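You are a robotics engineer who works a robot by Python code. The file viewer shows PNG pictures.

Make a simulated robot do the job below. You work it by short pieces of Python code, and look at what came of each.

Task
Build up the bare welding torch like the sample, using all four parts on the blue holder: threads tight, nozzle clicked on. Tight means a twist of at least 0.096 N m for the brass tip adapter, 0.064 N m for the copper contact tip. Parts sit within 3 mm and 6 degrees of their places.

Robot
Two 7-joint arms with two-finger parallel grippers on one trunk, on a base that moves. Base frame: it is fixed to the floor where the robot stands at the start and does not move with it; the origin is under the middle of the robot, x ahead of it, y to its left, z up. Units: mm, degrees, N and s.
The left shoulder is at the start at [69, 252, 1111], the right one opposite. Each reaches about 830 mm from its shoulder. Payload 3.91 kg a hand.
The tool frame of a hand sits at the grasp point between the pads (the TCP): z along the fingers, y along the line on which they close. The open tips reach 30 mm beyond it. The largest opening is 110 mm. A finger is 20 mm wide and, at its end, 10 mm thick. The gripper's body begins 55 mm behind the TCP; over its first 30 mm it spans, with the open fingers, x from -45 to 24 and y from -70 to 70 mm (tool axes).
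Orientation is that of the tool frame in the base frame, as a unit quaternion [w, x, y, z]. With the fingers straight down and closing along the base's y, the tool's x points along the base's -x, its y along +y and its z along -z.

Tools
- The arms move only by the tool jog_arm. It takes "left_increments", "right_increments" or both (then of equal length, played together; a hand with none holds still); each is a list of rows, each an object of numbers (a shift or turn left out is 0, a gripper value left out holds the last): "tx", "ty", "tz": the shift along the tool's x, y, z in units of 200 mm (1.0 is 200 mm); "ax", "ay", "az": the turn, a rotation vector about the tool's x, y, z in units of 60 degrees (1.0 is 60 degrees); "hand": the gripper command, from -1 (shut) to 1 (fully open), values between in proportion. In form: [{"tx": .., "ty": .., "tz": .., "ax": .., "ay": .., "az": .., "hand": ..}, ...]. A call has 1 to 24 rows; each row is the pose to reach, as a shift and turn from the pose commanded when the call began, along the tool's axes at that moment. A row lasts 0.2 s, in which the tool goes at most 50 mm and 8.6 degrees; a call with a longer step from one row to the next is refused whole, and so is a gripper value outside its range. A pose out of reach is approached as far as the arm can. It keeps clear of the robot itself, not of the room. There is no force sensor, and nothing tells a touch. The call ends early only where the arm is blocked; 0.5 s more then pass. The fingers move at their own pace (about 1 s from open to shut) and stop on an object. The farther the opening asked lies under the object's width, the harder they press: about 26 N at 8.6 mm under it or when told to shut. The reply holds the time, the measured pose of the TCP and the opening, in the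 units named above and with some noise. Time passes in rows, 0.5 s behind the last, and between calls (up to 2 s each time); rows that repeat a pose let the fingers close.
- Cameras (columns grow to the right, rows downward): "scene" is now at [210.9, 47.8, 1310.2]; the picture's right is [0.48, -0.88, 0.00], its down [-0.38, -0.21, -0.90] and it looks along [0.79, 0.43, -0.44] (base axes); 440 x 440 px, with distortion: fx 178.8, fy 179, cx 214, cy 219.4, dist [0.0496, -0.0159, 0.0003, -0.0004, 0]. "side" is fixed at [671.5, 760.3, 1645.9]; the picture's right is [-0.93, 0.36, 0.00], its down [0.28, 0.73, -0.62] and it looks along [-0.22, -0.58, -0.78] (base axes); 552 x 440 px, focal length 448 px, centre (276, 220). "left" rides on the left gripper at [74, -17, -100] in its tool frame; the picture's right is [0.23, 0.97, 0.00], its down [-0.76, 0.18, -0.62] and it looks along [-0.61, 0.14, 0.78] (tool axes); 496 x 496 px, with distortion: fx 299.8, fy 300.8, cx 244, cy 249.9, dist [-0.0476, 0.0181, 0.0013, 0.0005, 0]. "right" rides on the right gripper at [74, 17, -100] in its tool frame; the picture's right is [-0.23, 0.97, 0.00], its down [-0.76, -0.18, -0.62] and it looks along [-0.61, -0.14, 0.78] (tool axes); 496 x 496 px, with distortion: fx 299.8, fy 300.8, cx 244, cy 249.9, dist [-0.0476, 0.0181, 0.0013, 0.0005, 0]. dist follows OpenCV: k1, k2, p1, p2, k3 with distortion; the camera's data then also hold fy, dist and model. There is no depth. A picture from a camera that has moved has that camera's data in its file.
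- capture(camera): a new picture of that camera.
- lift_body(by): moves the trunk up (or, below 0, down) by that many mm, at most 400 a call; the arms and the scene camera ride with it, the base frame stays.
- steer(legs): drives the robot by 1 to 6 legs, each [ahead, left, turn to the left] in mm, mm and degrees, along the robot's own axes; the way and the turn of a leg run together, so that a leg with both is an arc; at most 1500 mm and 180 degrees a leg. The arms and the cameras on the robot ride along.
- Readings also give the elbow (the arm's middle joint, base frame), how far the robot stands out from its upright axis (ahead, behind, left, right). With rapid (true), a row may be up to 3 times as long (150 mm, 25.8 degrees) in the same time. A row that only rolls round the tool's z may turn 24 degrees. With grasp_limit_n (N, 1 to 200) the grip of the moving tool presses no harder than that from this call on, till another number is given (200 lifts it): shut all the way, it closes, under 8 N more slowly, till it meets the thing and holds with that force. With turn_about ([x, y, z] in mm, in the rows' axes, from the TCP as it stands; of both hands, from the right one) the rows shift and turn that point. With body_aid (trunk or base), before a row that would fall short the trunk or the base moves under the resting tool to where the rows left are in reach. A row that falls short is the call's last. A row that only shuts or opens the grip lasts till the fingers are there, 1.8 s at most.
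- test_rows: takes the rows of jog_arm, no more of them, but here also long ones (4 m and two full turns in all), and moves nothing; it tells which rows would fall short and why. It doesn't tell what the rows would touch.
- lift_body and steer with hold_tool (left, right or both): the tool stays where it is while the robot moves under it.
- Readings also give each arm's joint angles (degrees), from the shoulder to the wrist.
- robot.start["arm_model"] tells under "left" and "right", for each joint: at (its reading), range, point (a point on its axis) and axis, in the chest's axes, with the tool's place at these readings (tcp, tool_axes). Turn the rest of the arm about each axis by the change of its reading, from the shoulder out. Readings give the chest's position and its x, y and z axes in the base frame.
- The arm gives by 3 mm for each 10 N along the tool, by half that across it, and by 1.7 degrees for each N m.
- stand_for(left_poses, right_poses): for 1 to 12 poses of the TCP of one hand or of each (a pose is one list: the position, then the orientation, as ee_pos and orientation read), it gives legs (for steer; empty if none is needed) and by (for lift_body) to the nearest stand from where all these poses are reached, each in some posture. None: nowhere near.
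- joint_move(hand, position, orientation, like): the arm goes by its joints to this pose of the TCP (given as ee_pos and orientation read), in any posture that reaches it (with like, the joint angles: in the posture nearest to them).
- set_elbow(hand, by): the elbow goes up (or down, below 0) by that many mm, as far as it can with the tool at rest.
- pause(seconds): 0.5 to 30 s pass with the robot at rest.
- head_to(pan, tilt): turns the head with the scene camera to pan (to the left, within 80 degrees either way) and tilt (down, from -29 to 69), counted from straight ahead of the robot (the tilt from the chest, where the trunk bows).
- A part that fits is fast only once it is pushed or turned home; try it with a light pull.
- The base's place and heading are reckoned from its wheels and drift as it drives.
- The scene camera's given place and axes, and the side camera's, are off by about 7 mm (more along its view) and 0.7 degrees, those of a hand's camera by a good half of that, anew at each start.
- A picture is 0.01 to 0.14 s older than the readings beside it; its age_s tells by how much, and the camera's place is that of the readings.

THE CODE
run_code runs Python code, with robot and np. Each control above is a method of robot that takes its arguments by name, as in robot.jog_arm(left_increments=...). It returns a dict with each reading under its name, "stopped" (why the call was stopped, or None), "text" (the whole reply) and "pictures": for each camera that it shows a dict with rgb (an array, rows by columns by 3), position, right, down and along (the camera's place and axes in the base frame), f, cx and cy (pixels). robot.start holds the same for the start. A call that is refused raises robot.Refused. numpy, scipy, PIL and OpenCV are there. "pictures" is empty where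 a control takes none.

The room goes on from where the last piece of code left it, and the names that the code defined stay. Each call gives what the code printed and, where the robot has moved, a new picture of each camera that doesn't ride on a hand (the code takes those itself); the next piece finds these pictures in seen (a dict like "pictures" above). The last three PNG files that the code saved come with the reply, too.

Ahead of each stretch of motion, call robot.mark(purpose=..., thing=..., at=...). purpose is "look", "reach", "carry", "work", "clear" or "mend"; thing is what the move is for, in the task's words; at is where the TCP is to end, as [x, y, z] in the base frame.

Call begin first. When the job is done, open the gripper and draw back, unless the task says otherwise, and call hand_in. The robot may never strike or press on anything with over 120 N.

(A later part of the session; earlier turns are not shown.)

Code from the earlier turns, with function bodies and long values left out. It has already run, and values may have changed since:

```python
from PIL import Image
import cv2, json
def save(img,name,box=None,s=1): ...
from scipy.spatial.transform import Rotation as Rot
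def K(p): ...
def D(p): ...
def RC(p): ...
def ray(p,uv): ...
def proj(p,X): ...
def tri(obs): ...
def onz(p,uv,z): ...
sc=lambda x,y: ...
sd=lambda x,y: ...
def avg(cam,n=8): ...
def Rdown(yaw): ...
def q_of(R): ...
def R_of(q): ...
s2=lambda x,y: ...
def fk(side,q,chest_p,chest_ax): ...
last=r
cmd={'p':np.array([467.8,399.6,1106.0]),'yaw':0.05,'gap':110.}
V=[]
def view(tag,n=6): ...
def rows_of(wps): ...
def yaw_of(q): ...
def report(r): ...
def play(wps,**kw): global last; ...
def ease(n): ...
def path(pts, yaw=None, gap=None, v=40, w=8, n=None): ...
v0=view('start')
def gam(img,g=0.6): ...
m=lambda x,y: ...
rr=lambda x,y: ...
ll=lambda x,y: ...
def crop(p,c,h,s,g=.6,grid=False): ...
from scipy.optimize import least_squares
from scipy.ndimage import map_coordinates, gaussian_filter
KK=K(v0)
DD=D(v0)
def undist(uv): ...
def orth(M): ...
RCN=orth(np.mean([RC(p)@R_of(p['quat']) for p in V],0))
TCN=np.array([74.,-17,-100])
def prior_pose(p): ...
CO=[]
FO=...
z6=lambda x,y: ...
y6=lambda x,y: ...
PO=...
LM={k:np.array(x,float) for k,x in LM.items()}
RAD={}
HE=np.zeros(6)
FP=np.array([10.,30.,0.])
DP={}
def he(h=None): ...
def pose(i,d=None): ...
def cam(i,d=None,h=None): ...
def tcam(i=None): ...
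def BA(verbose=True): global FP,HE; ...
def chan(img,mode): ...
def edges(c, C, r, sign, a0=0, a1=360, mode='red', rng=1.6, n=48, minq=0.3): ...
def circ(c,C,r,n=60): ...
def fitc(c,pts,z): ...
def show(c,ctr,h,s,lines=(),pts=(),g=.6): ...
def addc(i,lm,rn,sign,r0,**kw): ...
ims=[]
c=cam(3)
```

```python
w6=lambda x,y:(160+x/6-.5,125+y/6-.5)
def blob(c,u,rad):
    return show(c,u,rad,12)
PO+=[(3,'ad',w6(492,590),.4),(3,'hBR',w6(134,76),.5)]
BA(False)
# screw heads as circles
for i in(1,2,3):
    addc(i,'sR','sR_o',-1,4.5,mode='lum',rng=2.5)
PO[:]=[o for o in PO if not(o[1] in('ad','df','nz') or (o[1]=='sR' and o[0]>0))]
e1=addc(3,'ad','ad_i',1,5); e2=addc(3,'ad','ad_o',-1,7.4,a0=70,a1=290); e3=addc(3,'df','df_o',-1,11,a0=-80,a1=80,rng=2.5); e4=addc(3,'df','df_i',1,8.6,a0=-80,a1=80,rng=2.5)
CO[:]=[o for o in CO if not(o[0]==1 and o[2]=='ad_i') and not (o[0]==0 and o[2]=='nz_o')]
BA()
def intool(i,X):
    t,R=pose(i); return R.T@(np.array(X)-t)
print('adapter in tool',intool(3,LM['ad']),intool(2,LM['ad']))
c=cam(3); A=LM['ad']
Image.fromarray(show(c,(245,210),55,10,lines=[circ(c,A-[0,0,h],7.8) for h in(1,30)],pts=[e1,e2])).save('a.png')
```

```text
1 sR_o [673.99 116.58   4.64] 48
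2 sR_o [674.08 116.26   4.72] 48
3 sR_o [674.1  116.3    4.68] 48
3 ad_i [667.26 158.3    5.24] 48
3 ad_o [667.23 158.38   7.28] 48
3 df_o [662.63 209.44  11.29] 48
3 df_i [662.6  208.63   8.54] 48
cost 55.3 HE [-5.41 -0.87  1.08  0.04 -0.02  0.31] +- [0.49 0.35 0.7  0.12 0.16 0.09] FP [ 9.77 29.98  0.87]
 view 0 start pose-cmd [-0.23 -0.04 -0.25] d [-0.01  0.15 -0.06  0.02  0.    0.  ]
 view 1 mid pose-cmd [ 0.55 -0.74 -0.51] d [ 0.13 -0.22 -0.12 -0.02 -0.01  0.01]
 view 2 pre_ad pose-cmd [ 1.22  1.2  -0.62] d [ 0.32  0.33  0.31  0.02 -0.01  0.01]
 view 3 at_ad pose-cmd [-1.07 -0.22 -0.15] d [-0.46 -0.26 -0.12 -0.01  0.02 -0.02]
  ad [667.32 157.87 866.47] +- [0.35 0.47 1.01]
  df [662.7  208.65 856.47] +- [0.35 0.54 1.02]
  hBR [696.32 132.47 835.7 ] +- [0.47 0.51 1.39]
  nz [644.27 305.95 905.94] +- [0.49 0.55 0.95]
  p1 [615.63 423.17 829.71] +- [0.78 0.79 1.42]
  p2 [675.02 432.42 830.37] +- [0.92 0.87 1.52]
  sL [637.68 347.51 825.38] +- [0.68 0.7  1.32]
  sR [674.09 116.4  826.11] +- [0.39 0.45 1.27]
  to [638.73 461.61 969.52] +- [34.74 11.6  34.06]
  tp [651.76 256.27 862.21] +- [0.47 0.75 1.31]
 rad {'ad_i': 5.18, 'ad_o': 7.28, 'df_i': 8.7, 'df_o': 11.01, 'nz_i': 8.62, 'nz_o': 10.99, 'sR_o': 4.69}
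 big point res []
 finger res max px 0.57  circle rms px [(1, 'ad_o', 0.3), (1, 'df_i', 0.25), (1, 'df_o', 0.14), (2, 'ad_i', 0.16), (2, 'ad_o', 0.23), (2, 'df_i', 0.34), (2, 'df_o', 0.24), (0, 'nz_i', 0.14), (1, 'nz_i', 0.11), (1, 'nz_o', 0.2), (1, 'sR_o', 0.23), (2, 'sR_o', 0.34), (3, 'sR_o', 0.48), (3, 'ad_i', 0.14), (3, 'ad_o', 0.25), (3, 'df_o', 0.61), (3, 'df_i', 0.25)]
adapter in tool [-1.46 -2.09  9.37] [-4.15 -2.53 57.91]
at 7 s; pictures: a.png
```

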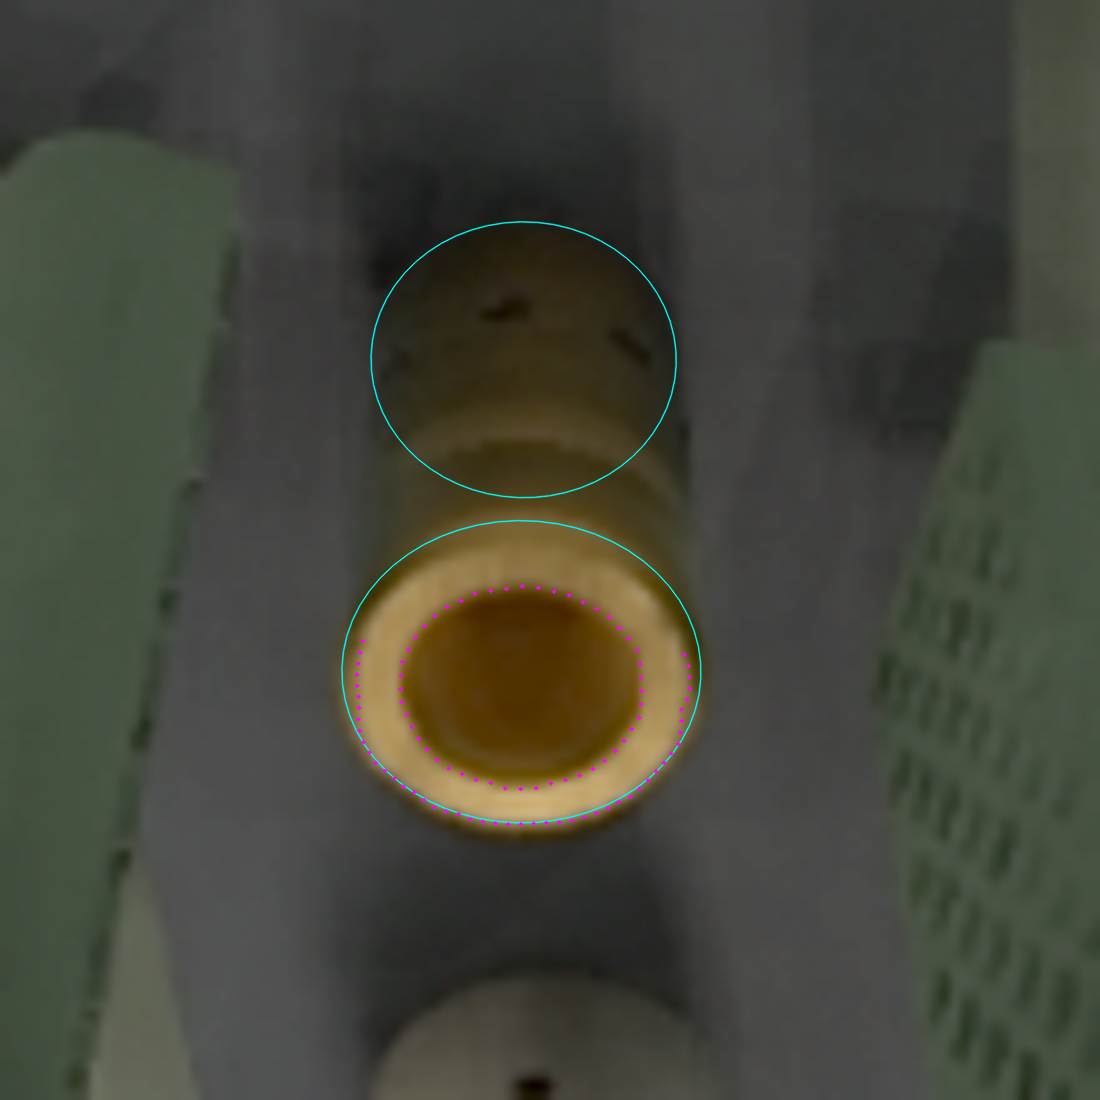

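```python
d=Rdown(cmd['yaw'])@np.array([-1.3,-1.8,0]); tgt=cmd['p']+d
play(path([tgt],gap=23,n=2))
v4=view('at_ad2'); i=4
def track(i,specs,guess=None):
    for lm,rn,sign,kw in specs: addc(i,lm,rn,sign,RAD.get(rn,5),**kw)
track(4,[('sR','sR_o',-1,dict(mode='lum',rng=3)),('ad','ad_i',1,dict(rng=3)),('ad','ad_o',-1,dict(a0=70,a1=290,rng=3)),('df','df_i',1,dict(a0=-80,a1=80,rng=3))])
BA(); print('adapter in tool',intool(4,LM['ad']))
c=cam(4); Image.fromarray(show(c,(245,210),55,10,pts=[o[3] for o in CO if o[0]==4])).save('a.png')
```

```text
t 8.1 stopped None | ee [667.9, 156.7, 874.6] cmd [668.1  157.97 876.  ] yaw 80.2/80.0 tilt [-0.16  0.01] gap 23.3 j [-50.7, 146.9, 68.1, 100.0, 96.1, -72.8, 144.6]
4 sR_o [674.64 115.52   4.62] 48
4 ad_i [667.82 156.57   5.16] 46
4 ad_o [667.86 156.67   7.17] 48
4 df_i [663.35 206.88   8.61] 48
cost 66.7 HE [-5.56 -0.92  1.02  0.06 -0.08  0.33] +- [0.48 0.34 0.69 0.12 0.15 0.09] FP [ 9.76 29.98  0.87]
 view 0 start pose-cmd [-0.2  -0.01 -0.23] d [ 0.02  0.18 -0.04  0.02  0.    0.  ]
 view 1 mid pose-cmd [ 0.53 -0.7  -0.52] d [ 0.11 -0.18 -0.13 -0.01 -0.01  0.01]
 view 2 pre_ad pose-cmd [ 1.41  0.96 -0.83] d [ 0.51  0.09  0.11  0.01 -0.02  0.01]
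 view 3 at_ad pose-cmd [-0.9  -0.5  -0.51] d [-0.29 -0.54 -0.48 -0.02  0.01 -0.02]
 view 4 at_ad2 pose-cmd [-0.56 -0.27 -0.33] d [-0.31  0.41  0.57  0.02  0.01  0.01]
  ad [667.49 157.81 865.81] +- [0.3  0.45 0.97]
  df [662.86 208.75 855.66] +- [0.29 0.52 0.98]
  hBR [696.59 132.34 834.85] +- [0.42 0.48 1.34]
  nz [644.23 306.09 905.66] +- [0.47 0.54 0.94]
  p1 [615.48 423.34 829.36] +- [0.77 0.78 1.41]
  p2 [674.91 432.61 829.96] +- [0.91 0.86 1.5 ]
  sL [637.57 347.65 824.99] +- [0.66 0.69 1.31]
  sR [674.3  116.2  825.22] +- [0.33 0.42 1.21]
  to [638.59 461.71 969.4 ] +- [34.7  11.62 34.09]
  tp [651.87 256.5  861.41] +- [0.44 0.73 1.28]
 rad {'ad_i': 5.2, 'ad_o': 7.29, 'df_i': 8.74, 'df_o': 11.04, 'nz_i': 8.62, 'nz_o': 10.99, 'sR_o': 4.7}
 big point res []
 finger res max px 0.58  circle rms px [(1, 'ad_o', 0.31), (1, 'df_i', 0.26), (1, 'df_o', 0.14), (2, 'ad_i', 0.16), (2, 'ad_o', 0.23), (2, 'df_i', 0.34), (2, 'df_o', 0.25), (0, 'nz_i', 0.15), (1, 'nz_i', 0.11), (1, 'nz_o', 0.2), (1, 'sR_o', 0.23), (2, 'sR_o', 0.35), (3, 'sR_o', 0.48), (3, 'ad_i', 0.14), (3, 'ad_o', 0.24), (3, 'df_o', 0.61), (3, 'df_i', 0.24), (4, 'sR_o', 0.43), (4, 'ad_i', 0.14), (4, 'ad_o', 0.17), (4, 'df_i', 0.21)]
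adapter in tool [-0.1   0.06  9.87]
at 8 s; pictures: scene, side, a.png
```

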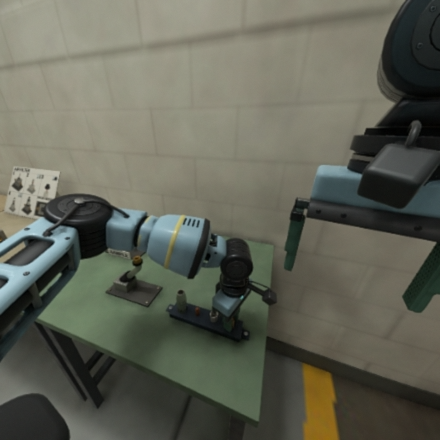

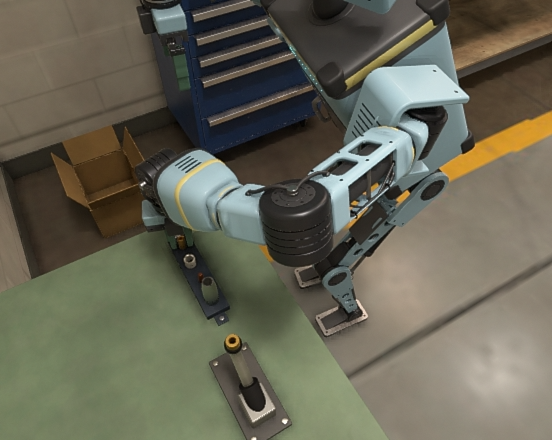

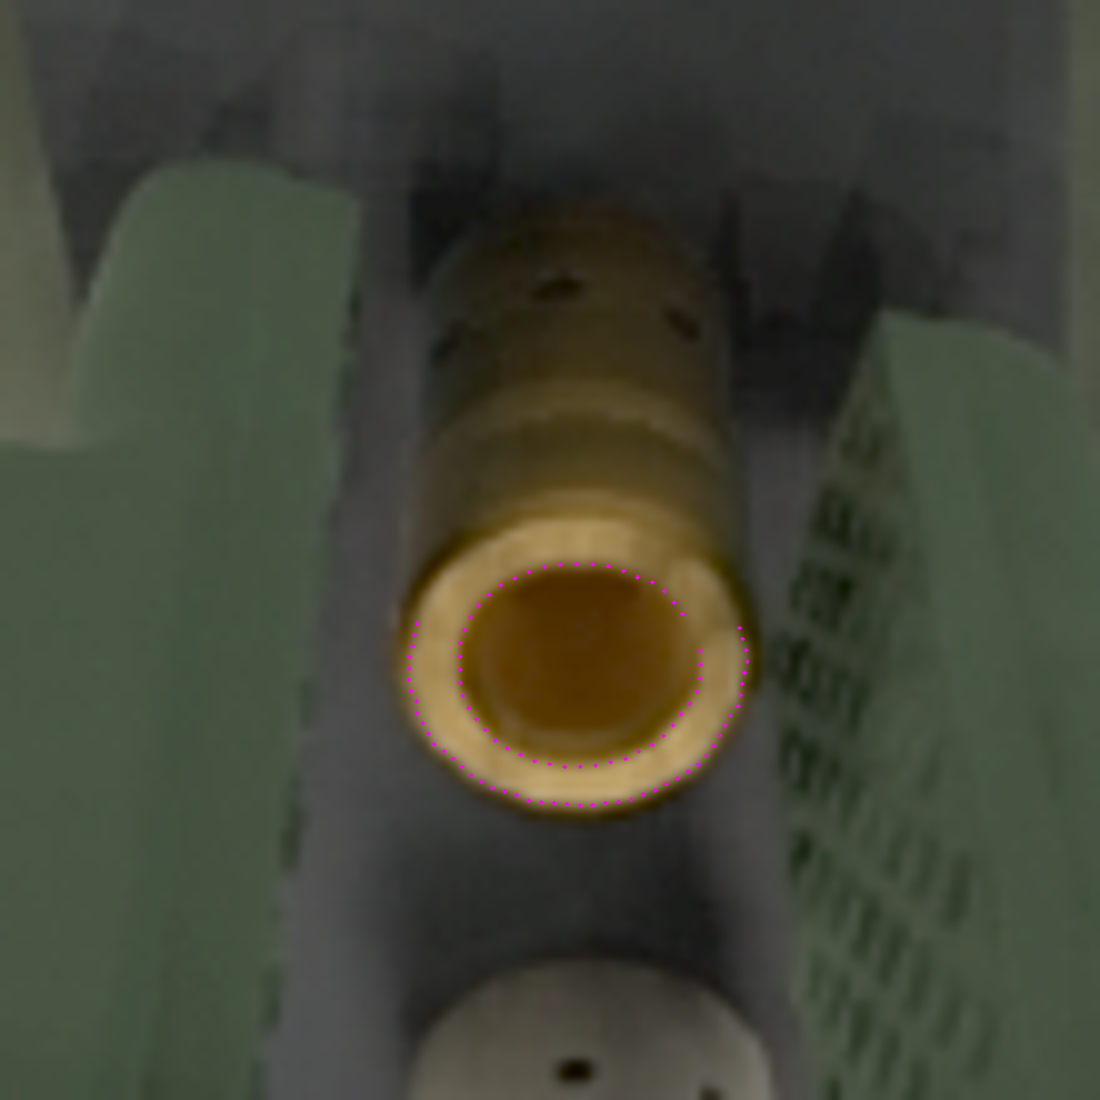

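```python
play([(cmd['p'],cmd['yaw'],0)])
v5=view('grip_ad')
c=cam(5); Image.fromarray(np.hstack([show(cam(4),(245,210),55,7),show(c,(245,210),55,7)])).save('a.png')
T=tcam(5)
def held(i,C,r,sign,**kw):
    T=tcam(i); C=np.array(C,float)
    for it in range(2):
        e=edges(T,C,r,sign,**kw); x=fitc(T,e,C[2]); C[:2]=x[:2]; r=x[2]
    return x,e
for i in(4,5): print(held(i,[0,0,9.87],5.2,1)[0],held(i,[0,0,9.87],7.3,-1,a0=100,a1=260)[0])
```

```text
t 8.7 stopped None | ee [667.9, 156.8, 874.4] cmd [668.1  157.97 876.  ] yaw 79.9/80.0 tilt [-0.07  0.09] gap 14.9 j [-50.7, 146.9, 68.1, 100.0, 96.1, -72.7, 144.2]
[-0.09  0.1   5.22] [-0.19  0.06  7.26]
[-0.14 -0.04  5.21] [-0.45  0.1   7.04]
at 9 s; pictures: scene, side, a.png
```

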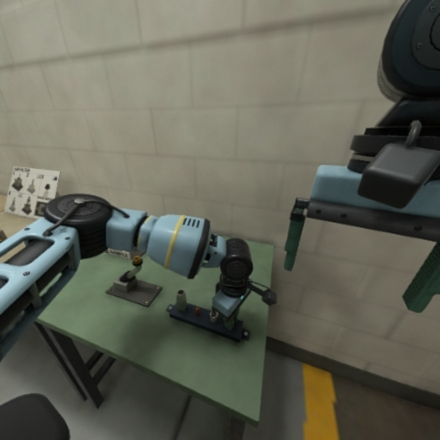

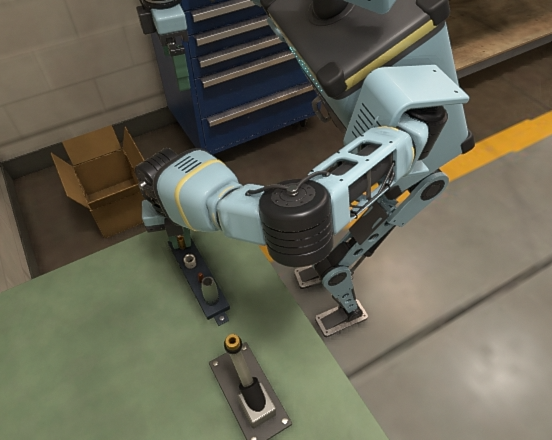

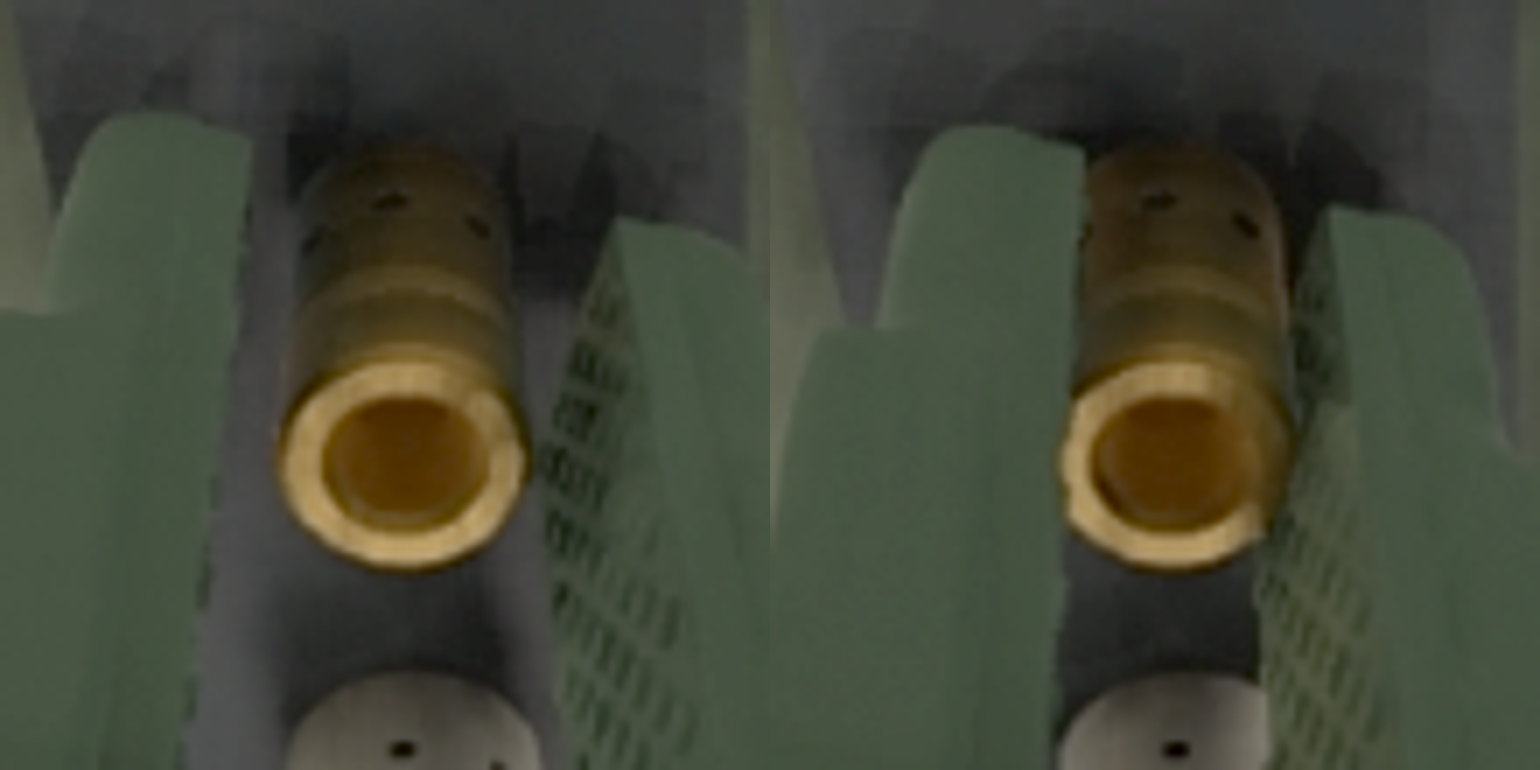

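```python
robot.mark(purpose='carry',thing='brass tip adapter',at=[639,462,1018])
p0=cmd['p'].copy()
lift=[(p0+[0,0,h],cmd['yaw'],None) for h in(4,14,32)]
sv=cmd['p'].copy(); cmd['p']=p0+[0,0,32]
rest=path([p0+[0,0,90],[650,300,1050],[638.6,461.7,1065]],yaw=85,v=45); cmd['p']=sv
play(lift+rest[1:])
v6=view('hover1'); save(gam(v6['rgb'],.75),'a.png',(0,0,496,340),3)
c=cam(6); Image.fromarray(show(c,(240,175),70,8,lines=[circ(c,LM['to'],5)])).save('b.png')
print([l for l in last['text'].split('\n') if 'allow' in l])
```

```text
t 11.7 stopped None | ee [640.7, 460.0, 1064.3] cmd [ 638.6  461.7 1065. ] yaw 84.7/85.0 tilt [-0.16  0.01] gap 14.9 j [-28.8, 111.5, 72.3, 92.0, 102.1, -102.3, 107.8]
["left joints allow a turn about the tool's z of: [280.0, -60.0]"]
at 12 s; pictures: scene, side, a.png, b.png
```

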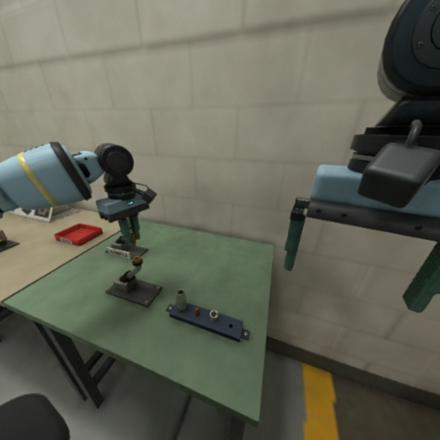

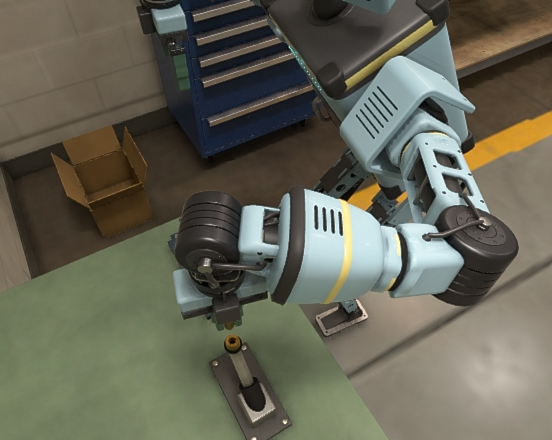

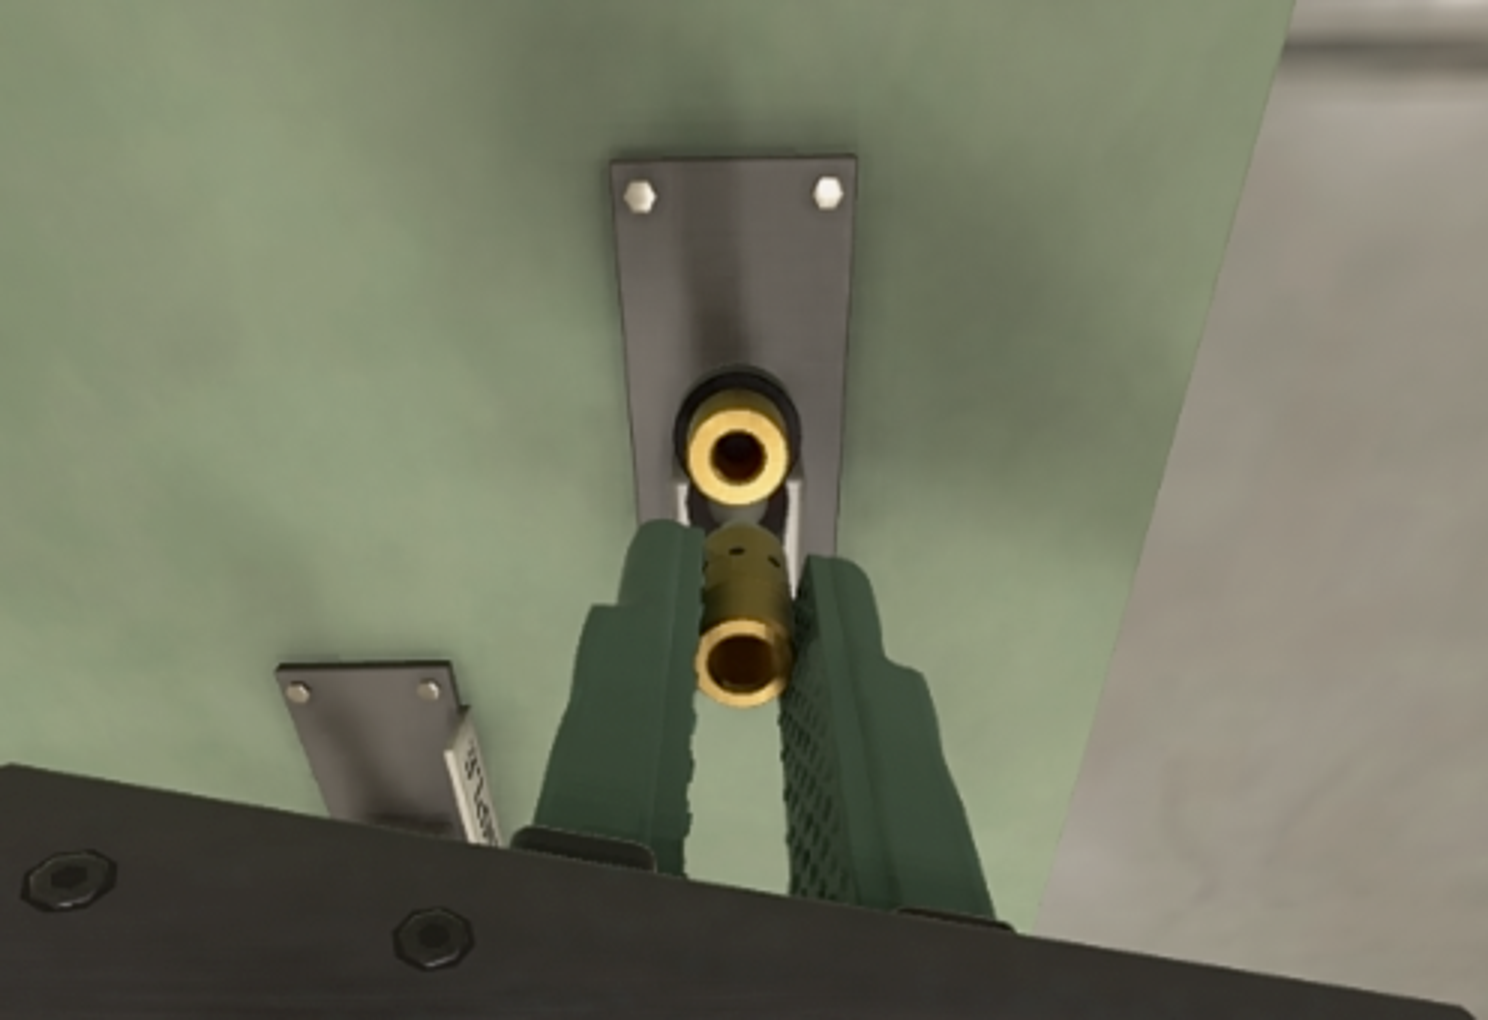

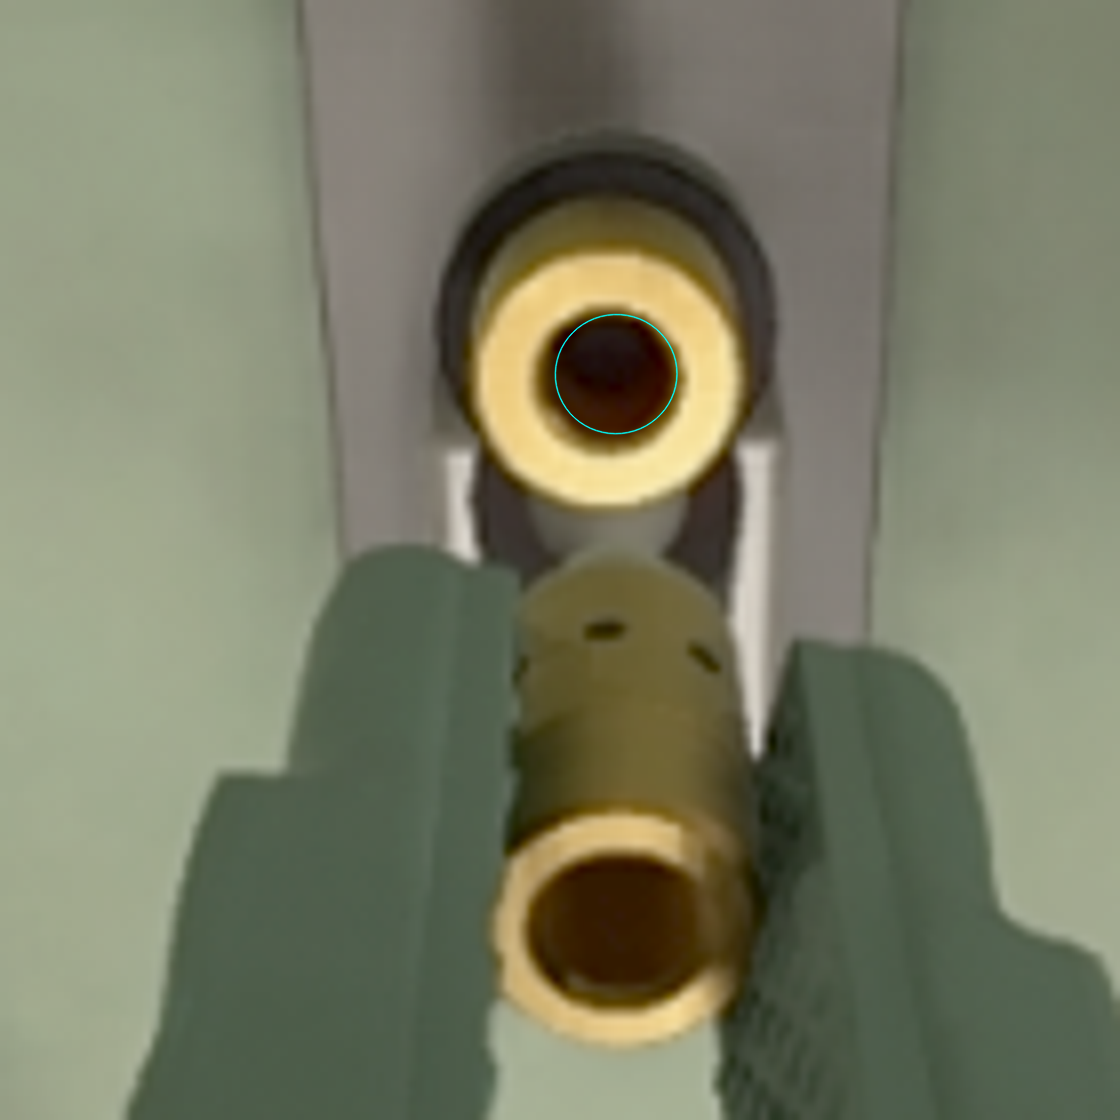

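```python
def cen(i,lm,rad=4.2,mode='lum'):
    # centre of a bright screw head
    c=cam(i); u=proj(c,LM[lm])[0]; I=chan(c['rgb'],mode); s=300/((LM[lm]-c['position'])@c['along'])
    yy,xx=np.mgrid[:496,:496]
    for it in range(4):
        R_=rad*s+2; dd=np.hypot(xx-u[0],yy-u[1]); bg=np.median(I[(dd>R_)&(dd<R_+1.5)]); pk=np.percentile(I[dd<R_],75)
        w=np.clip((I-bg)/(pk-bg)*2-.4,0,1)*(dd<R_); u=np.array([(w*xx).sum(),(w*yy).sum()])/w.sum()
    return u
PO+=[(6,'p1',m(827.5,192),.35),(6,'p2',m(640,196),.35)]
print(cen(6,'p1'),m(827.5,192),cen(6,'p2'),m(640,196))
addc(6,'to','to_i',1,6); addc(6,'to','to_o',-1,11)
BA(False); print(LM['to'],RAD)
SS=avg('scene',10); DS=avg('side',10)
play(path([[638.6,462,1048]],yaw=138))
v7=view('hover2'); c=cam(7)
Image.fromarray(show(c,(240,150),110,5,lines=[circ(c,LM['to'],6)],pts=[proj(c,[LM['p1'],LM['p2']])])).save('b.png')
Image.fromarray(np.hstack([show(SS,(134,245),25,14),show(DS,(232,330),25,14)])).save('a.png')
print([l for l in last['text'].split('\n') if 'allow' in l])
```

```text
[275.63  63.71] (275.3333333333333, 63.5) [213.18  65.18] (212.83333333333334, 64.83333333333333)
6 to_i [639.1  462.51   6.27] 48
6 to_o [639.11 462.55  10.66] 48
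[639.34 462.58 968.89] {'ad_i': np.float64(5.203565004254574), 'ad_o': np.float64(7.295801500212146), 'df_i': np.float64(8.738213053166218), 'df_o': np.float64(11.042320301187363), 'nz_i': np.float64(8.621069241720411), 'nz_o': np.float64(10.993342313838575), 'sR_o': np.float64(4.694082176038525), 'to_i': np.float64(6.2936120829910305), 'to_o': np.float64(10.688852418863918)}
t 13.8 stopped None | ee [639.1, 462.2, 1047.6] cmd [ 638.6  462.  1048. ] yaw 137.8/138.0 tilt [-0.15 -0.07] gap 14.9 j [-27.6, 110.9, 68.6, 93.2, 102.2, -99.5, 160.9]
["left joints allow a turn about the tool's z of: [330.0, -10.0]"]
at 14 s; pictures: scene, side, b.png, a.png
```

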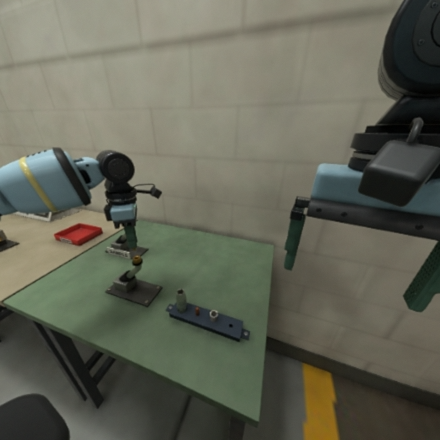

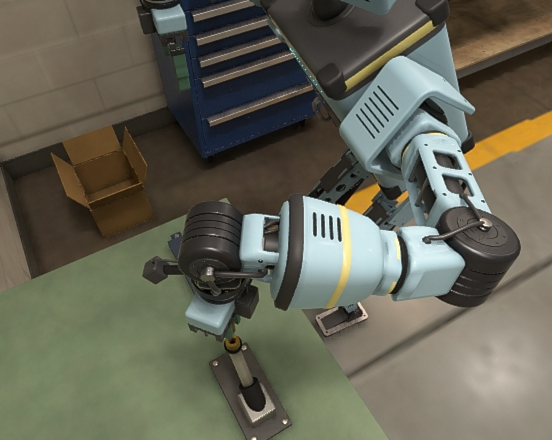

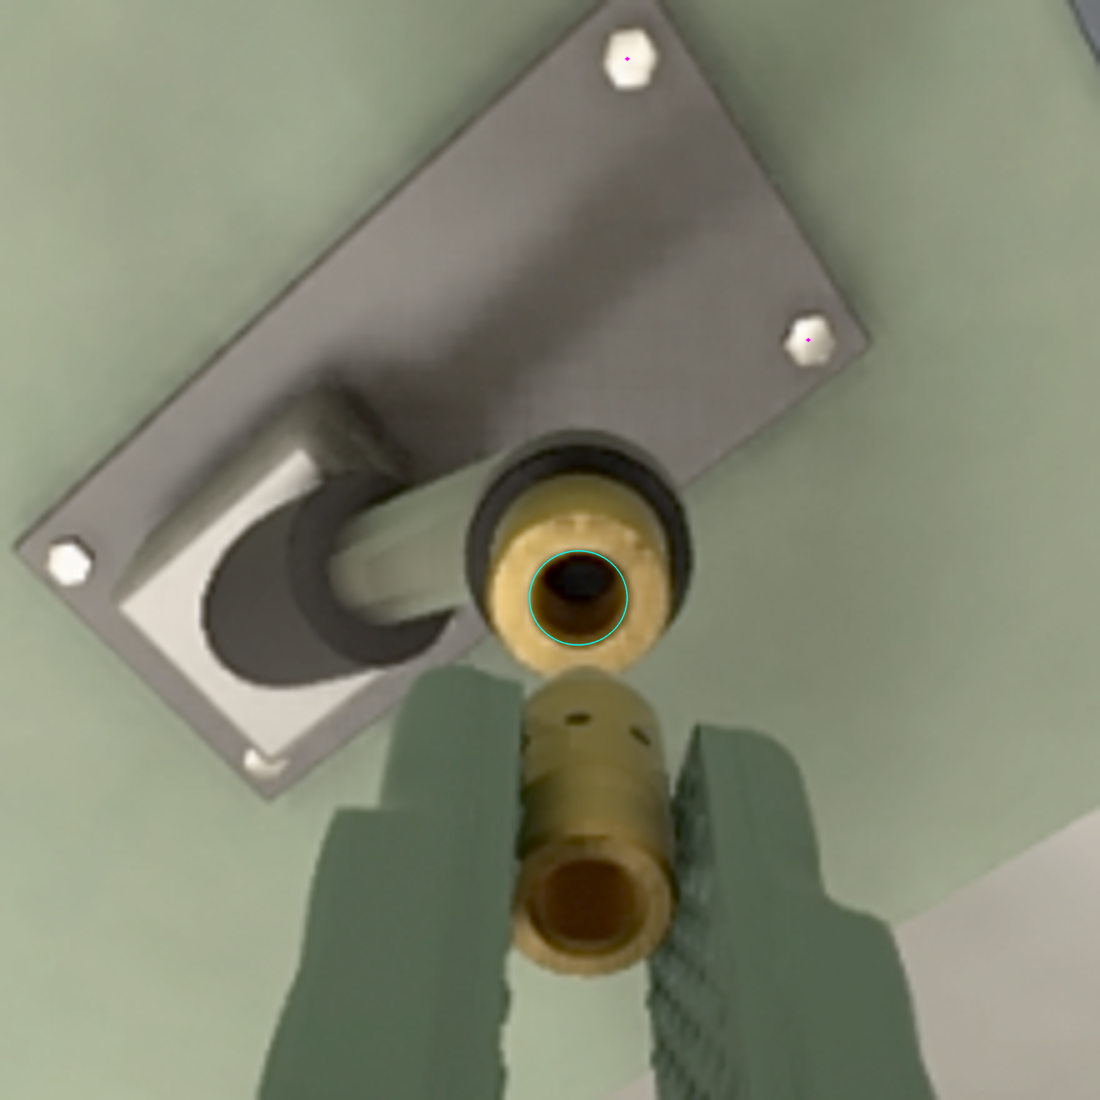

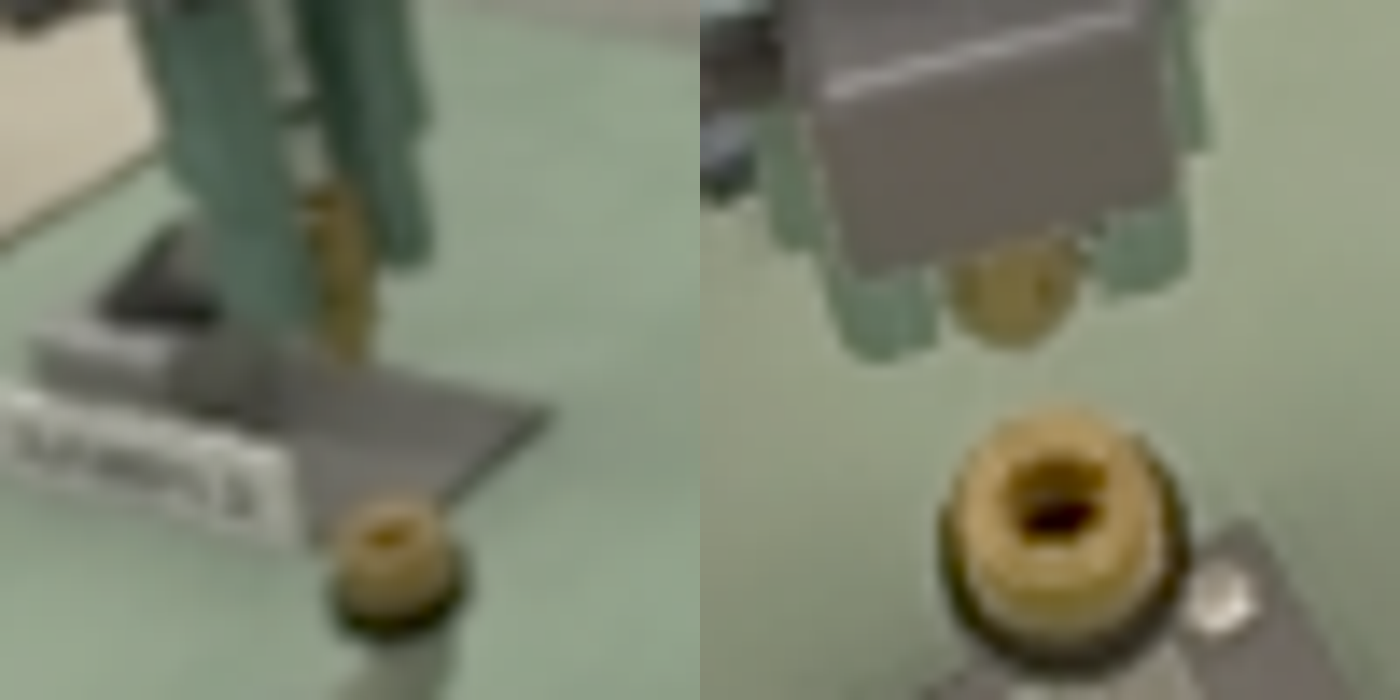

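```python
PO[:]=[o for o in PO if not(o[0]==6)]
LM['p3']=onz(cam(7),(130+69/5-.5,40+564/5-.5),829.5)
PO+=[(6,'p1',cen(6,'p1'),.25),(6,'p2',cen(6,'p2'),.25),(7,'p1',cen(7,'p1'),.25),(7,'p2',cen(7,'p2'),.25),(7,'p3',cen(7,'p3'),.3),(0,'p3',ll(1147,173),.4)]
addc(7,'to','to_i',1,6); addc(7,'to','to_o',-1,11,a0=70,a1=150)
BA()
for i in(6,7): print('torch in tool',intool(i,LM['to']))
print([held(i,[0,0,9.87],5.2,1)[0] for i in (5,6,7)])
ims=[]
for i in(6,7):
    T=tcam(i); c=cam(i)
    ims.append(show(T,(247,180),60,7,lines=[circ(T,[-.1,0,40],7.9),circ(T,[-.1,0,50],4.5),circ(T,[-.1,0,10.5],7.9),circ(c,LM['to']-[0,0,14],15),circ(c,LM['to']-[0,0,14],11)],pts=[o[3] for o in CO if o[0]==i]))
Image.fromarray(np.hstack(ims)).save('a.png')
```

```text
7 to_i [638.95 462.44   6.31] 48
7 to_o [639.11 462.8   10.42] 48
cost 88.9 HE [-5.46 -1.12  1.    0.12 -0.05  0.35] +- [0.4  0.27 0.67 0.09 0.11 0.08] FP [ 9.77 29.98  0.89]
 view 0 start pose-cmd [-0.33 -0.19  0.03] d [-0.11 -0.01  0.22  0.04  0.   -0.01]
 view 1 mid pose-cmd [ 0.41 -0.64 -0.24] d [-0.01 -0.13  0.15 -0.01 -0.01  0.02]
 view 2 pre_ad pose-cmd [ 1.44  1.01 -0.8 ] d [ 0.54  0.15  0.13  0.01 -0.02  0.01]
 view 3 at_ad pose-cmd [-0.91 -0.41 -0.56] d [-0.3  -0.45 -0.53 -0.02  0.01 -0.02]
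 view 4 at_ad2 pose-cmd [-0.57 -0.18 -0.37] d [-0.33  0.5   0.53  0.02  0.01  0.01]
 view 6 hover1 pose-cmd [ 1.01 -0.88 -0.88] d [ 0.24 -0.22  0.05 -0.02 -0.04 -0.  ]
 view 7 hover2 pose-cmd [ 0.55  0.37 -0.76] d [ 0.01  0.16 -0.63 -0.    0.02  0.  ]
  ad [667.5  157.97 865.63] +- [0.29 0.42 0.89]
  df [662.84 209.   855.51] +- [0.27 0.47 0.89]
  hBR [696.64 132.5  834.54] +- [0.41 0.46 1.22]
  nz [644.01 306.2  906.1 ] +- [0.35 0.41 0.85]
  p1 [614.89 422.83 830.71] +- [0.38 0.41 1.14]
  p2 [674.08 432.24 831.52] +- [0.45 0.42 1.24]
  p3 [636.11 621.39 743.38] +- [0.7  1.46 2.52]
  sL [637.31 347.84 825.56] +- [0.52 0.55 1.21]
  sR [674.31 116.32 824.93] +- [0.33 0.4  1.07]
  to [639.34 462.34 969.39] +- [0.35 0.4  0.88]
  tp [651.81 256.83 861.31] +- [0.41 0.67 1.21]
 rad {'ad_i': 5.21, 'ad_o': 7.31, 'df_i': 8.75, 'df_o': 11.06, 'nz_i': 8.62, 'nz_o': 10.99, 'sR_o': 4.7, 'to_i': 6.28, 'to_o': 10.68}
 big point res [(0, 'p3', array([2.98, 0.4 ]))]
 finger res max px 0.56  circle rms px [(1, 'ad_o', 0.31), (1, 'df_i', 0.26), (1, 'df_o', 0.14), (2, 'ad_i', 0.16), (2, 'ad_o', 0.23), (2, 'df_i', 0.34), (2, 'df_o', 0.25), (0, 'nz_i', 0.15), (1, 'nz_i', 0.11), (1, 'nz_o', 0.2), (1, 'sR_o', 0.23), (2, 'sR_o', 0.35), (3, 'sR_o', 0.48), (3, 'ad_i', 0.14), (3, 'ad_o', 0.24), (3, 'df_o', 0.61), (3, 'df_i', 0.24), (4, 'sR_o', 0.43), (4, 'ad_i', 0.14), (4, 'ad_o', 0.17), (4, 'df_i', 0.21), (6, 'to_i', 0.13), (6, 'to_o', 0.15), (7, 'to_i', 0.13), (7, 'to_o', 0.12)]
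torch in tool [-1.56  0.16 94.73]
torch in tool [ 0.24 -0.37 77.85]
[array([-0.14, -0.08,  5.22]), array([-0.11, -0.05,  5.22]), array([-0.25,  0.07,  5.14])]
at 14 s; pictures: a.png
```

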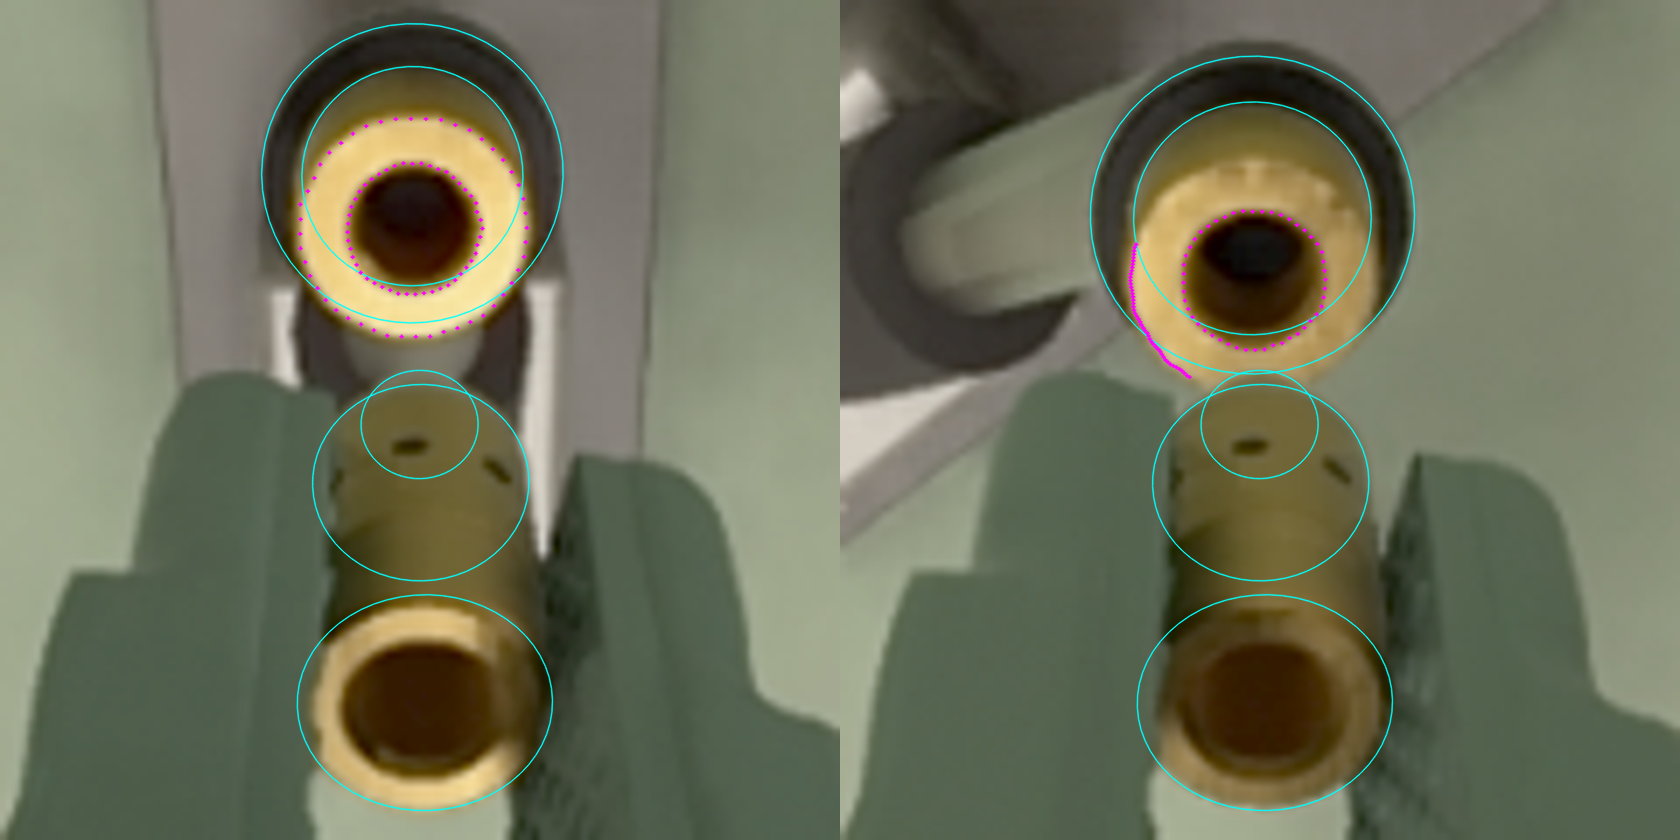

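```python
PO[:]=[o for o in PO if o[1]!='p3']
PO+=[(0,'p3',ll(1147,173),.4)]; PO.pop()
LM['p4']=onz(cam(7),(130+69/5-.5,40+564/5-.5),831)
PO+=[(7,'p4',cen(7,'p4'),.3),(0,'p4',ll(1101,334),1.)]
LM['bb']=LM['to']-[0,0,13]; LM['cb']=LM['to']-[0,0,18]; LM['co']=LM['to']-[0,0,13]
for i in(6,7):
    addc(i,'bb','bb_o',-1,11.3,a0=-75,a1=75,mode='red',rng=2)
    addc(i,'cb','cb_o',1,15,a0=-65,a1=65,mode='lum',rng=2)
BA()
tt=intool(7,LM['to']); print(tt)
d=Rdown(cmd['yaw'])@np.array([tt[0]+.15,tt[1],0])
play(path([cmd['p']+d+[0,0,-(tt[2]-52)]],v=12))
v8=view('low'); c=cam(8)
Image.fromarray(show(c,(247,180),60,9,lines=[circ(c,LM['bb'],RAD['bb_o']),circ(c,LM['cb'],RAD['cb_o']),circ(c,LM['to'],6.28),circ(c,LM['to'],10.68)])).save('a.png')
```

```text
6 bb_o [639.31 462.73  11.48] 48
6 cb_o [639.13 459.77  12.63] 41
7 bb_o [639.   462.54  11.44] 48
7 cb_o [641.36 461.1   12.89] 45
cost 91.9 HE [-5.38 -0.77  0.82 -0.02 -0.04  0.33] +- [0.4  0.26 0.67 0.09 0.11 0.08] FP [ 9.77 29.99  0.92]
 view 0 start pose-cmd [-0.28  0.09 -0.27] d [-0.07  0.28 -0.08  0.03  0.01  0.01]
 view 1 mid pose-cmd [ 0.34 -0.66 -0.4 ] d [-0.08 -0.14 -0.01 -0.01 -0.    0.02]
 view 2 pre_ad pose-cmd [ 1.36  0.96 -0.78] d [ 0.46  0.1   0.16  0.01 -0.02  0.01]
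 view 3 at_ad pose-cmd [-0.87 -0.47 -0.48] d [-0.26 -0.51 -0.45 -0.02  0.01 -0.02]
 view 4 at_ad2 pose-cmd [-0.54 -0.24 -0.28] d [-0.29  0.44  0.62  0.02  0.02  0.  ]
 view 6 hover1 pose-cmd [ 0.94 -0.92 -0.82] d [ 0.17 -0.26  0.11 -0.01 -0.03 -0.01]
 view 7 hover2 pose-cmd [ 0.63  0.28 -0.43] d [ 0.1   0.08 -0.3   0.01  0.01  0.01]
  ad [667.48 157.72 866.07] +- [0.29 0.41 0.89]
  bb [639.39 462.42 957.29] +- [0.37 0.43 1.23]
  cb [638.89 462.66 942.51] +- [0.38 0.44 1.44]
  df [662.85 208.7  855.89] +- [0.27 0.46 0.88]
  hBR [696.62 132.24 835.21] +- [0.41 0.45 1.21]
  nz [644.02 305.98 906.11] +- [0.36 0.4  0.85]
  p1 [615.11 422.9  829.97] +- [0.38 0.4  1.13]
  p2 [674.46 432.35 830.74] +- [0.44 0.42 1.23]
  p4 [650.58 581.66 829.35] +- [0.65 1.32 2.59]
  sL [637.43 347.47 825.47] +- [0.52 0.55 1.2 ]
  sR [674.35 116.1  825.6 ] +- [0.32 0.4  1.06]
  to [639.35 462.42 969.16] +- [0.35 0.4  0.89]
  tp [651.83 256.49 861.61] +- [0.41 0.67 1.2 ]
 rad {'ad_i': 5.2, 'ad_o': 7.3, 'bb_o': 11.43, 'cb_o': 13.29, 'df_i': 8.74, 'df_o': 11.04, 'nz_i': 8.62, 'nz_o': 10.99, 'sR_o': 4.69, 'to_i': 6.3, 'to_o': 10.72}
 big point res []
 finger res max px 0.62  circle rms px [(1, 'ad_o', 0.32), (1, 'df_i', 0.25), (1, 'df_o', 0.14), (2, 'ad_i', 0.16), (2, 'ad_o', 0.23), (2, 'df_i', 0.34), (2, 'df_o', 0.24), (0, 'nz_i', 0.14), (1, 'nz_i', 0.11), (1, 'nz_o', 0.2), (1, 'sR_o', 0.23), (2, 'sR_o', 0.35), (3, 'sR_o', 0.48), (3, 'ad_i', 0.14), (3, 'ad_o', 0.24), (3, 'df_o', 0.61), (3, 'df_i', 0.24), (4, 'sR_o', 0.43), (4, 'ad_i', 0.14), (4, 'ad_o', 0.17), (4, 'df_i', 0.21), (6, 'to_i', 0.14), (6, 'to_o', 0.16), (7, 'to_i', 0.15), (7, 'to_o', 0.13), (6, 'bb_o', 0.1), (6, 'cb_o', 0.61), (7, 'bb_o', 0.11), (7, 'cb_o', 0.47)]
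[ 0.07 -0.42 78.4 ]
t 15.1 stopped None | ee [640.6, 462.3, 1019.5] cmd [ 639.04  462.16 1021.6 ] yaw 137.8/138.0 tilt [-0.11  0.04] gap 14.9 j [-32.8, 109.6, 70.7, 94.8, 99.9, -96.9, 161.1]
at 15 s; pictures: scene, side, a.png
```

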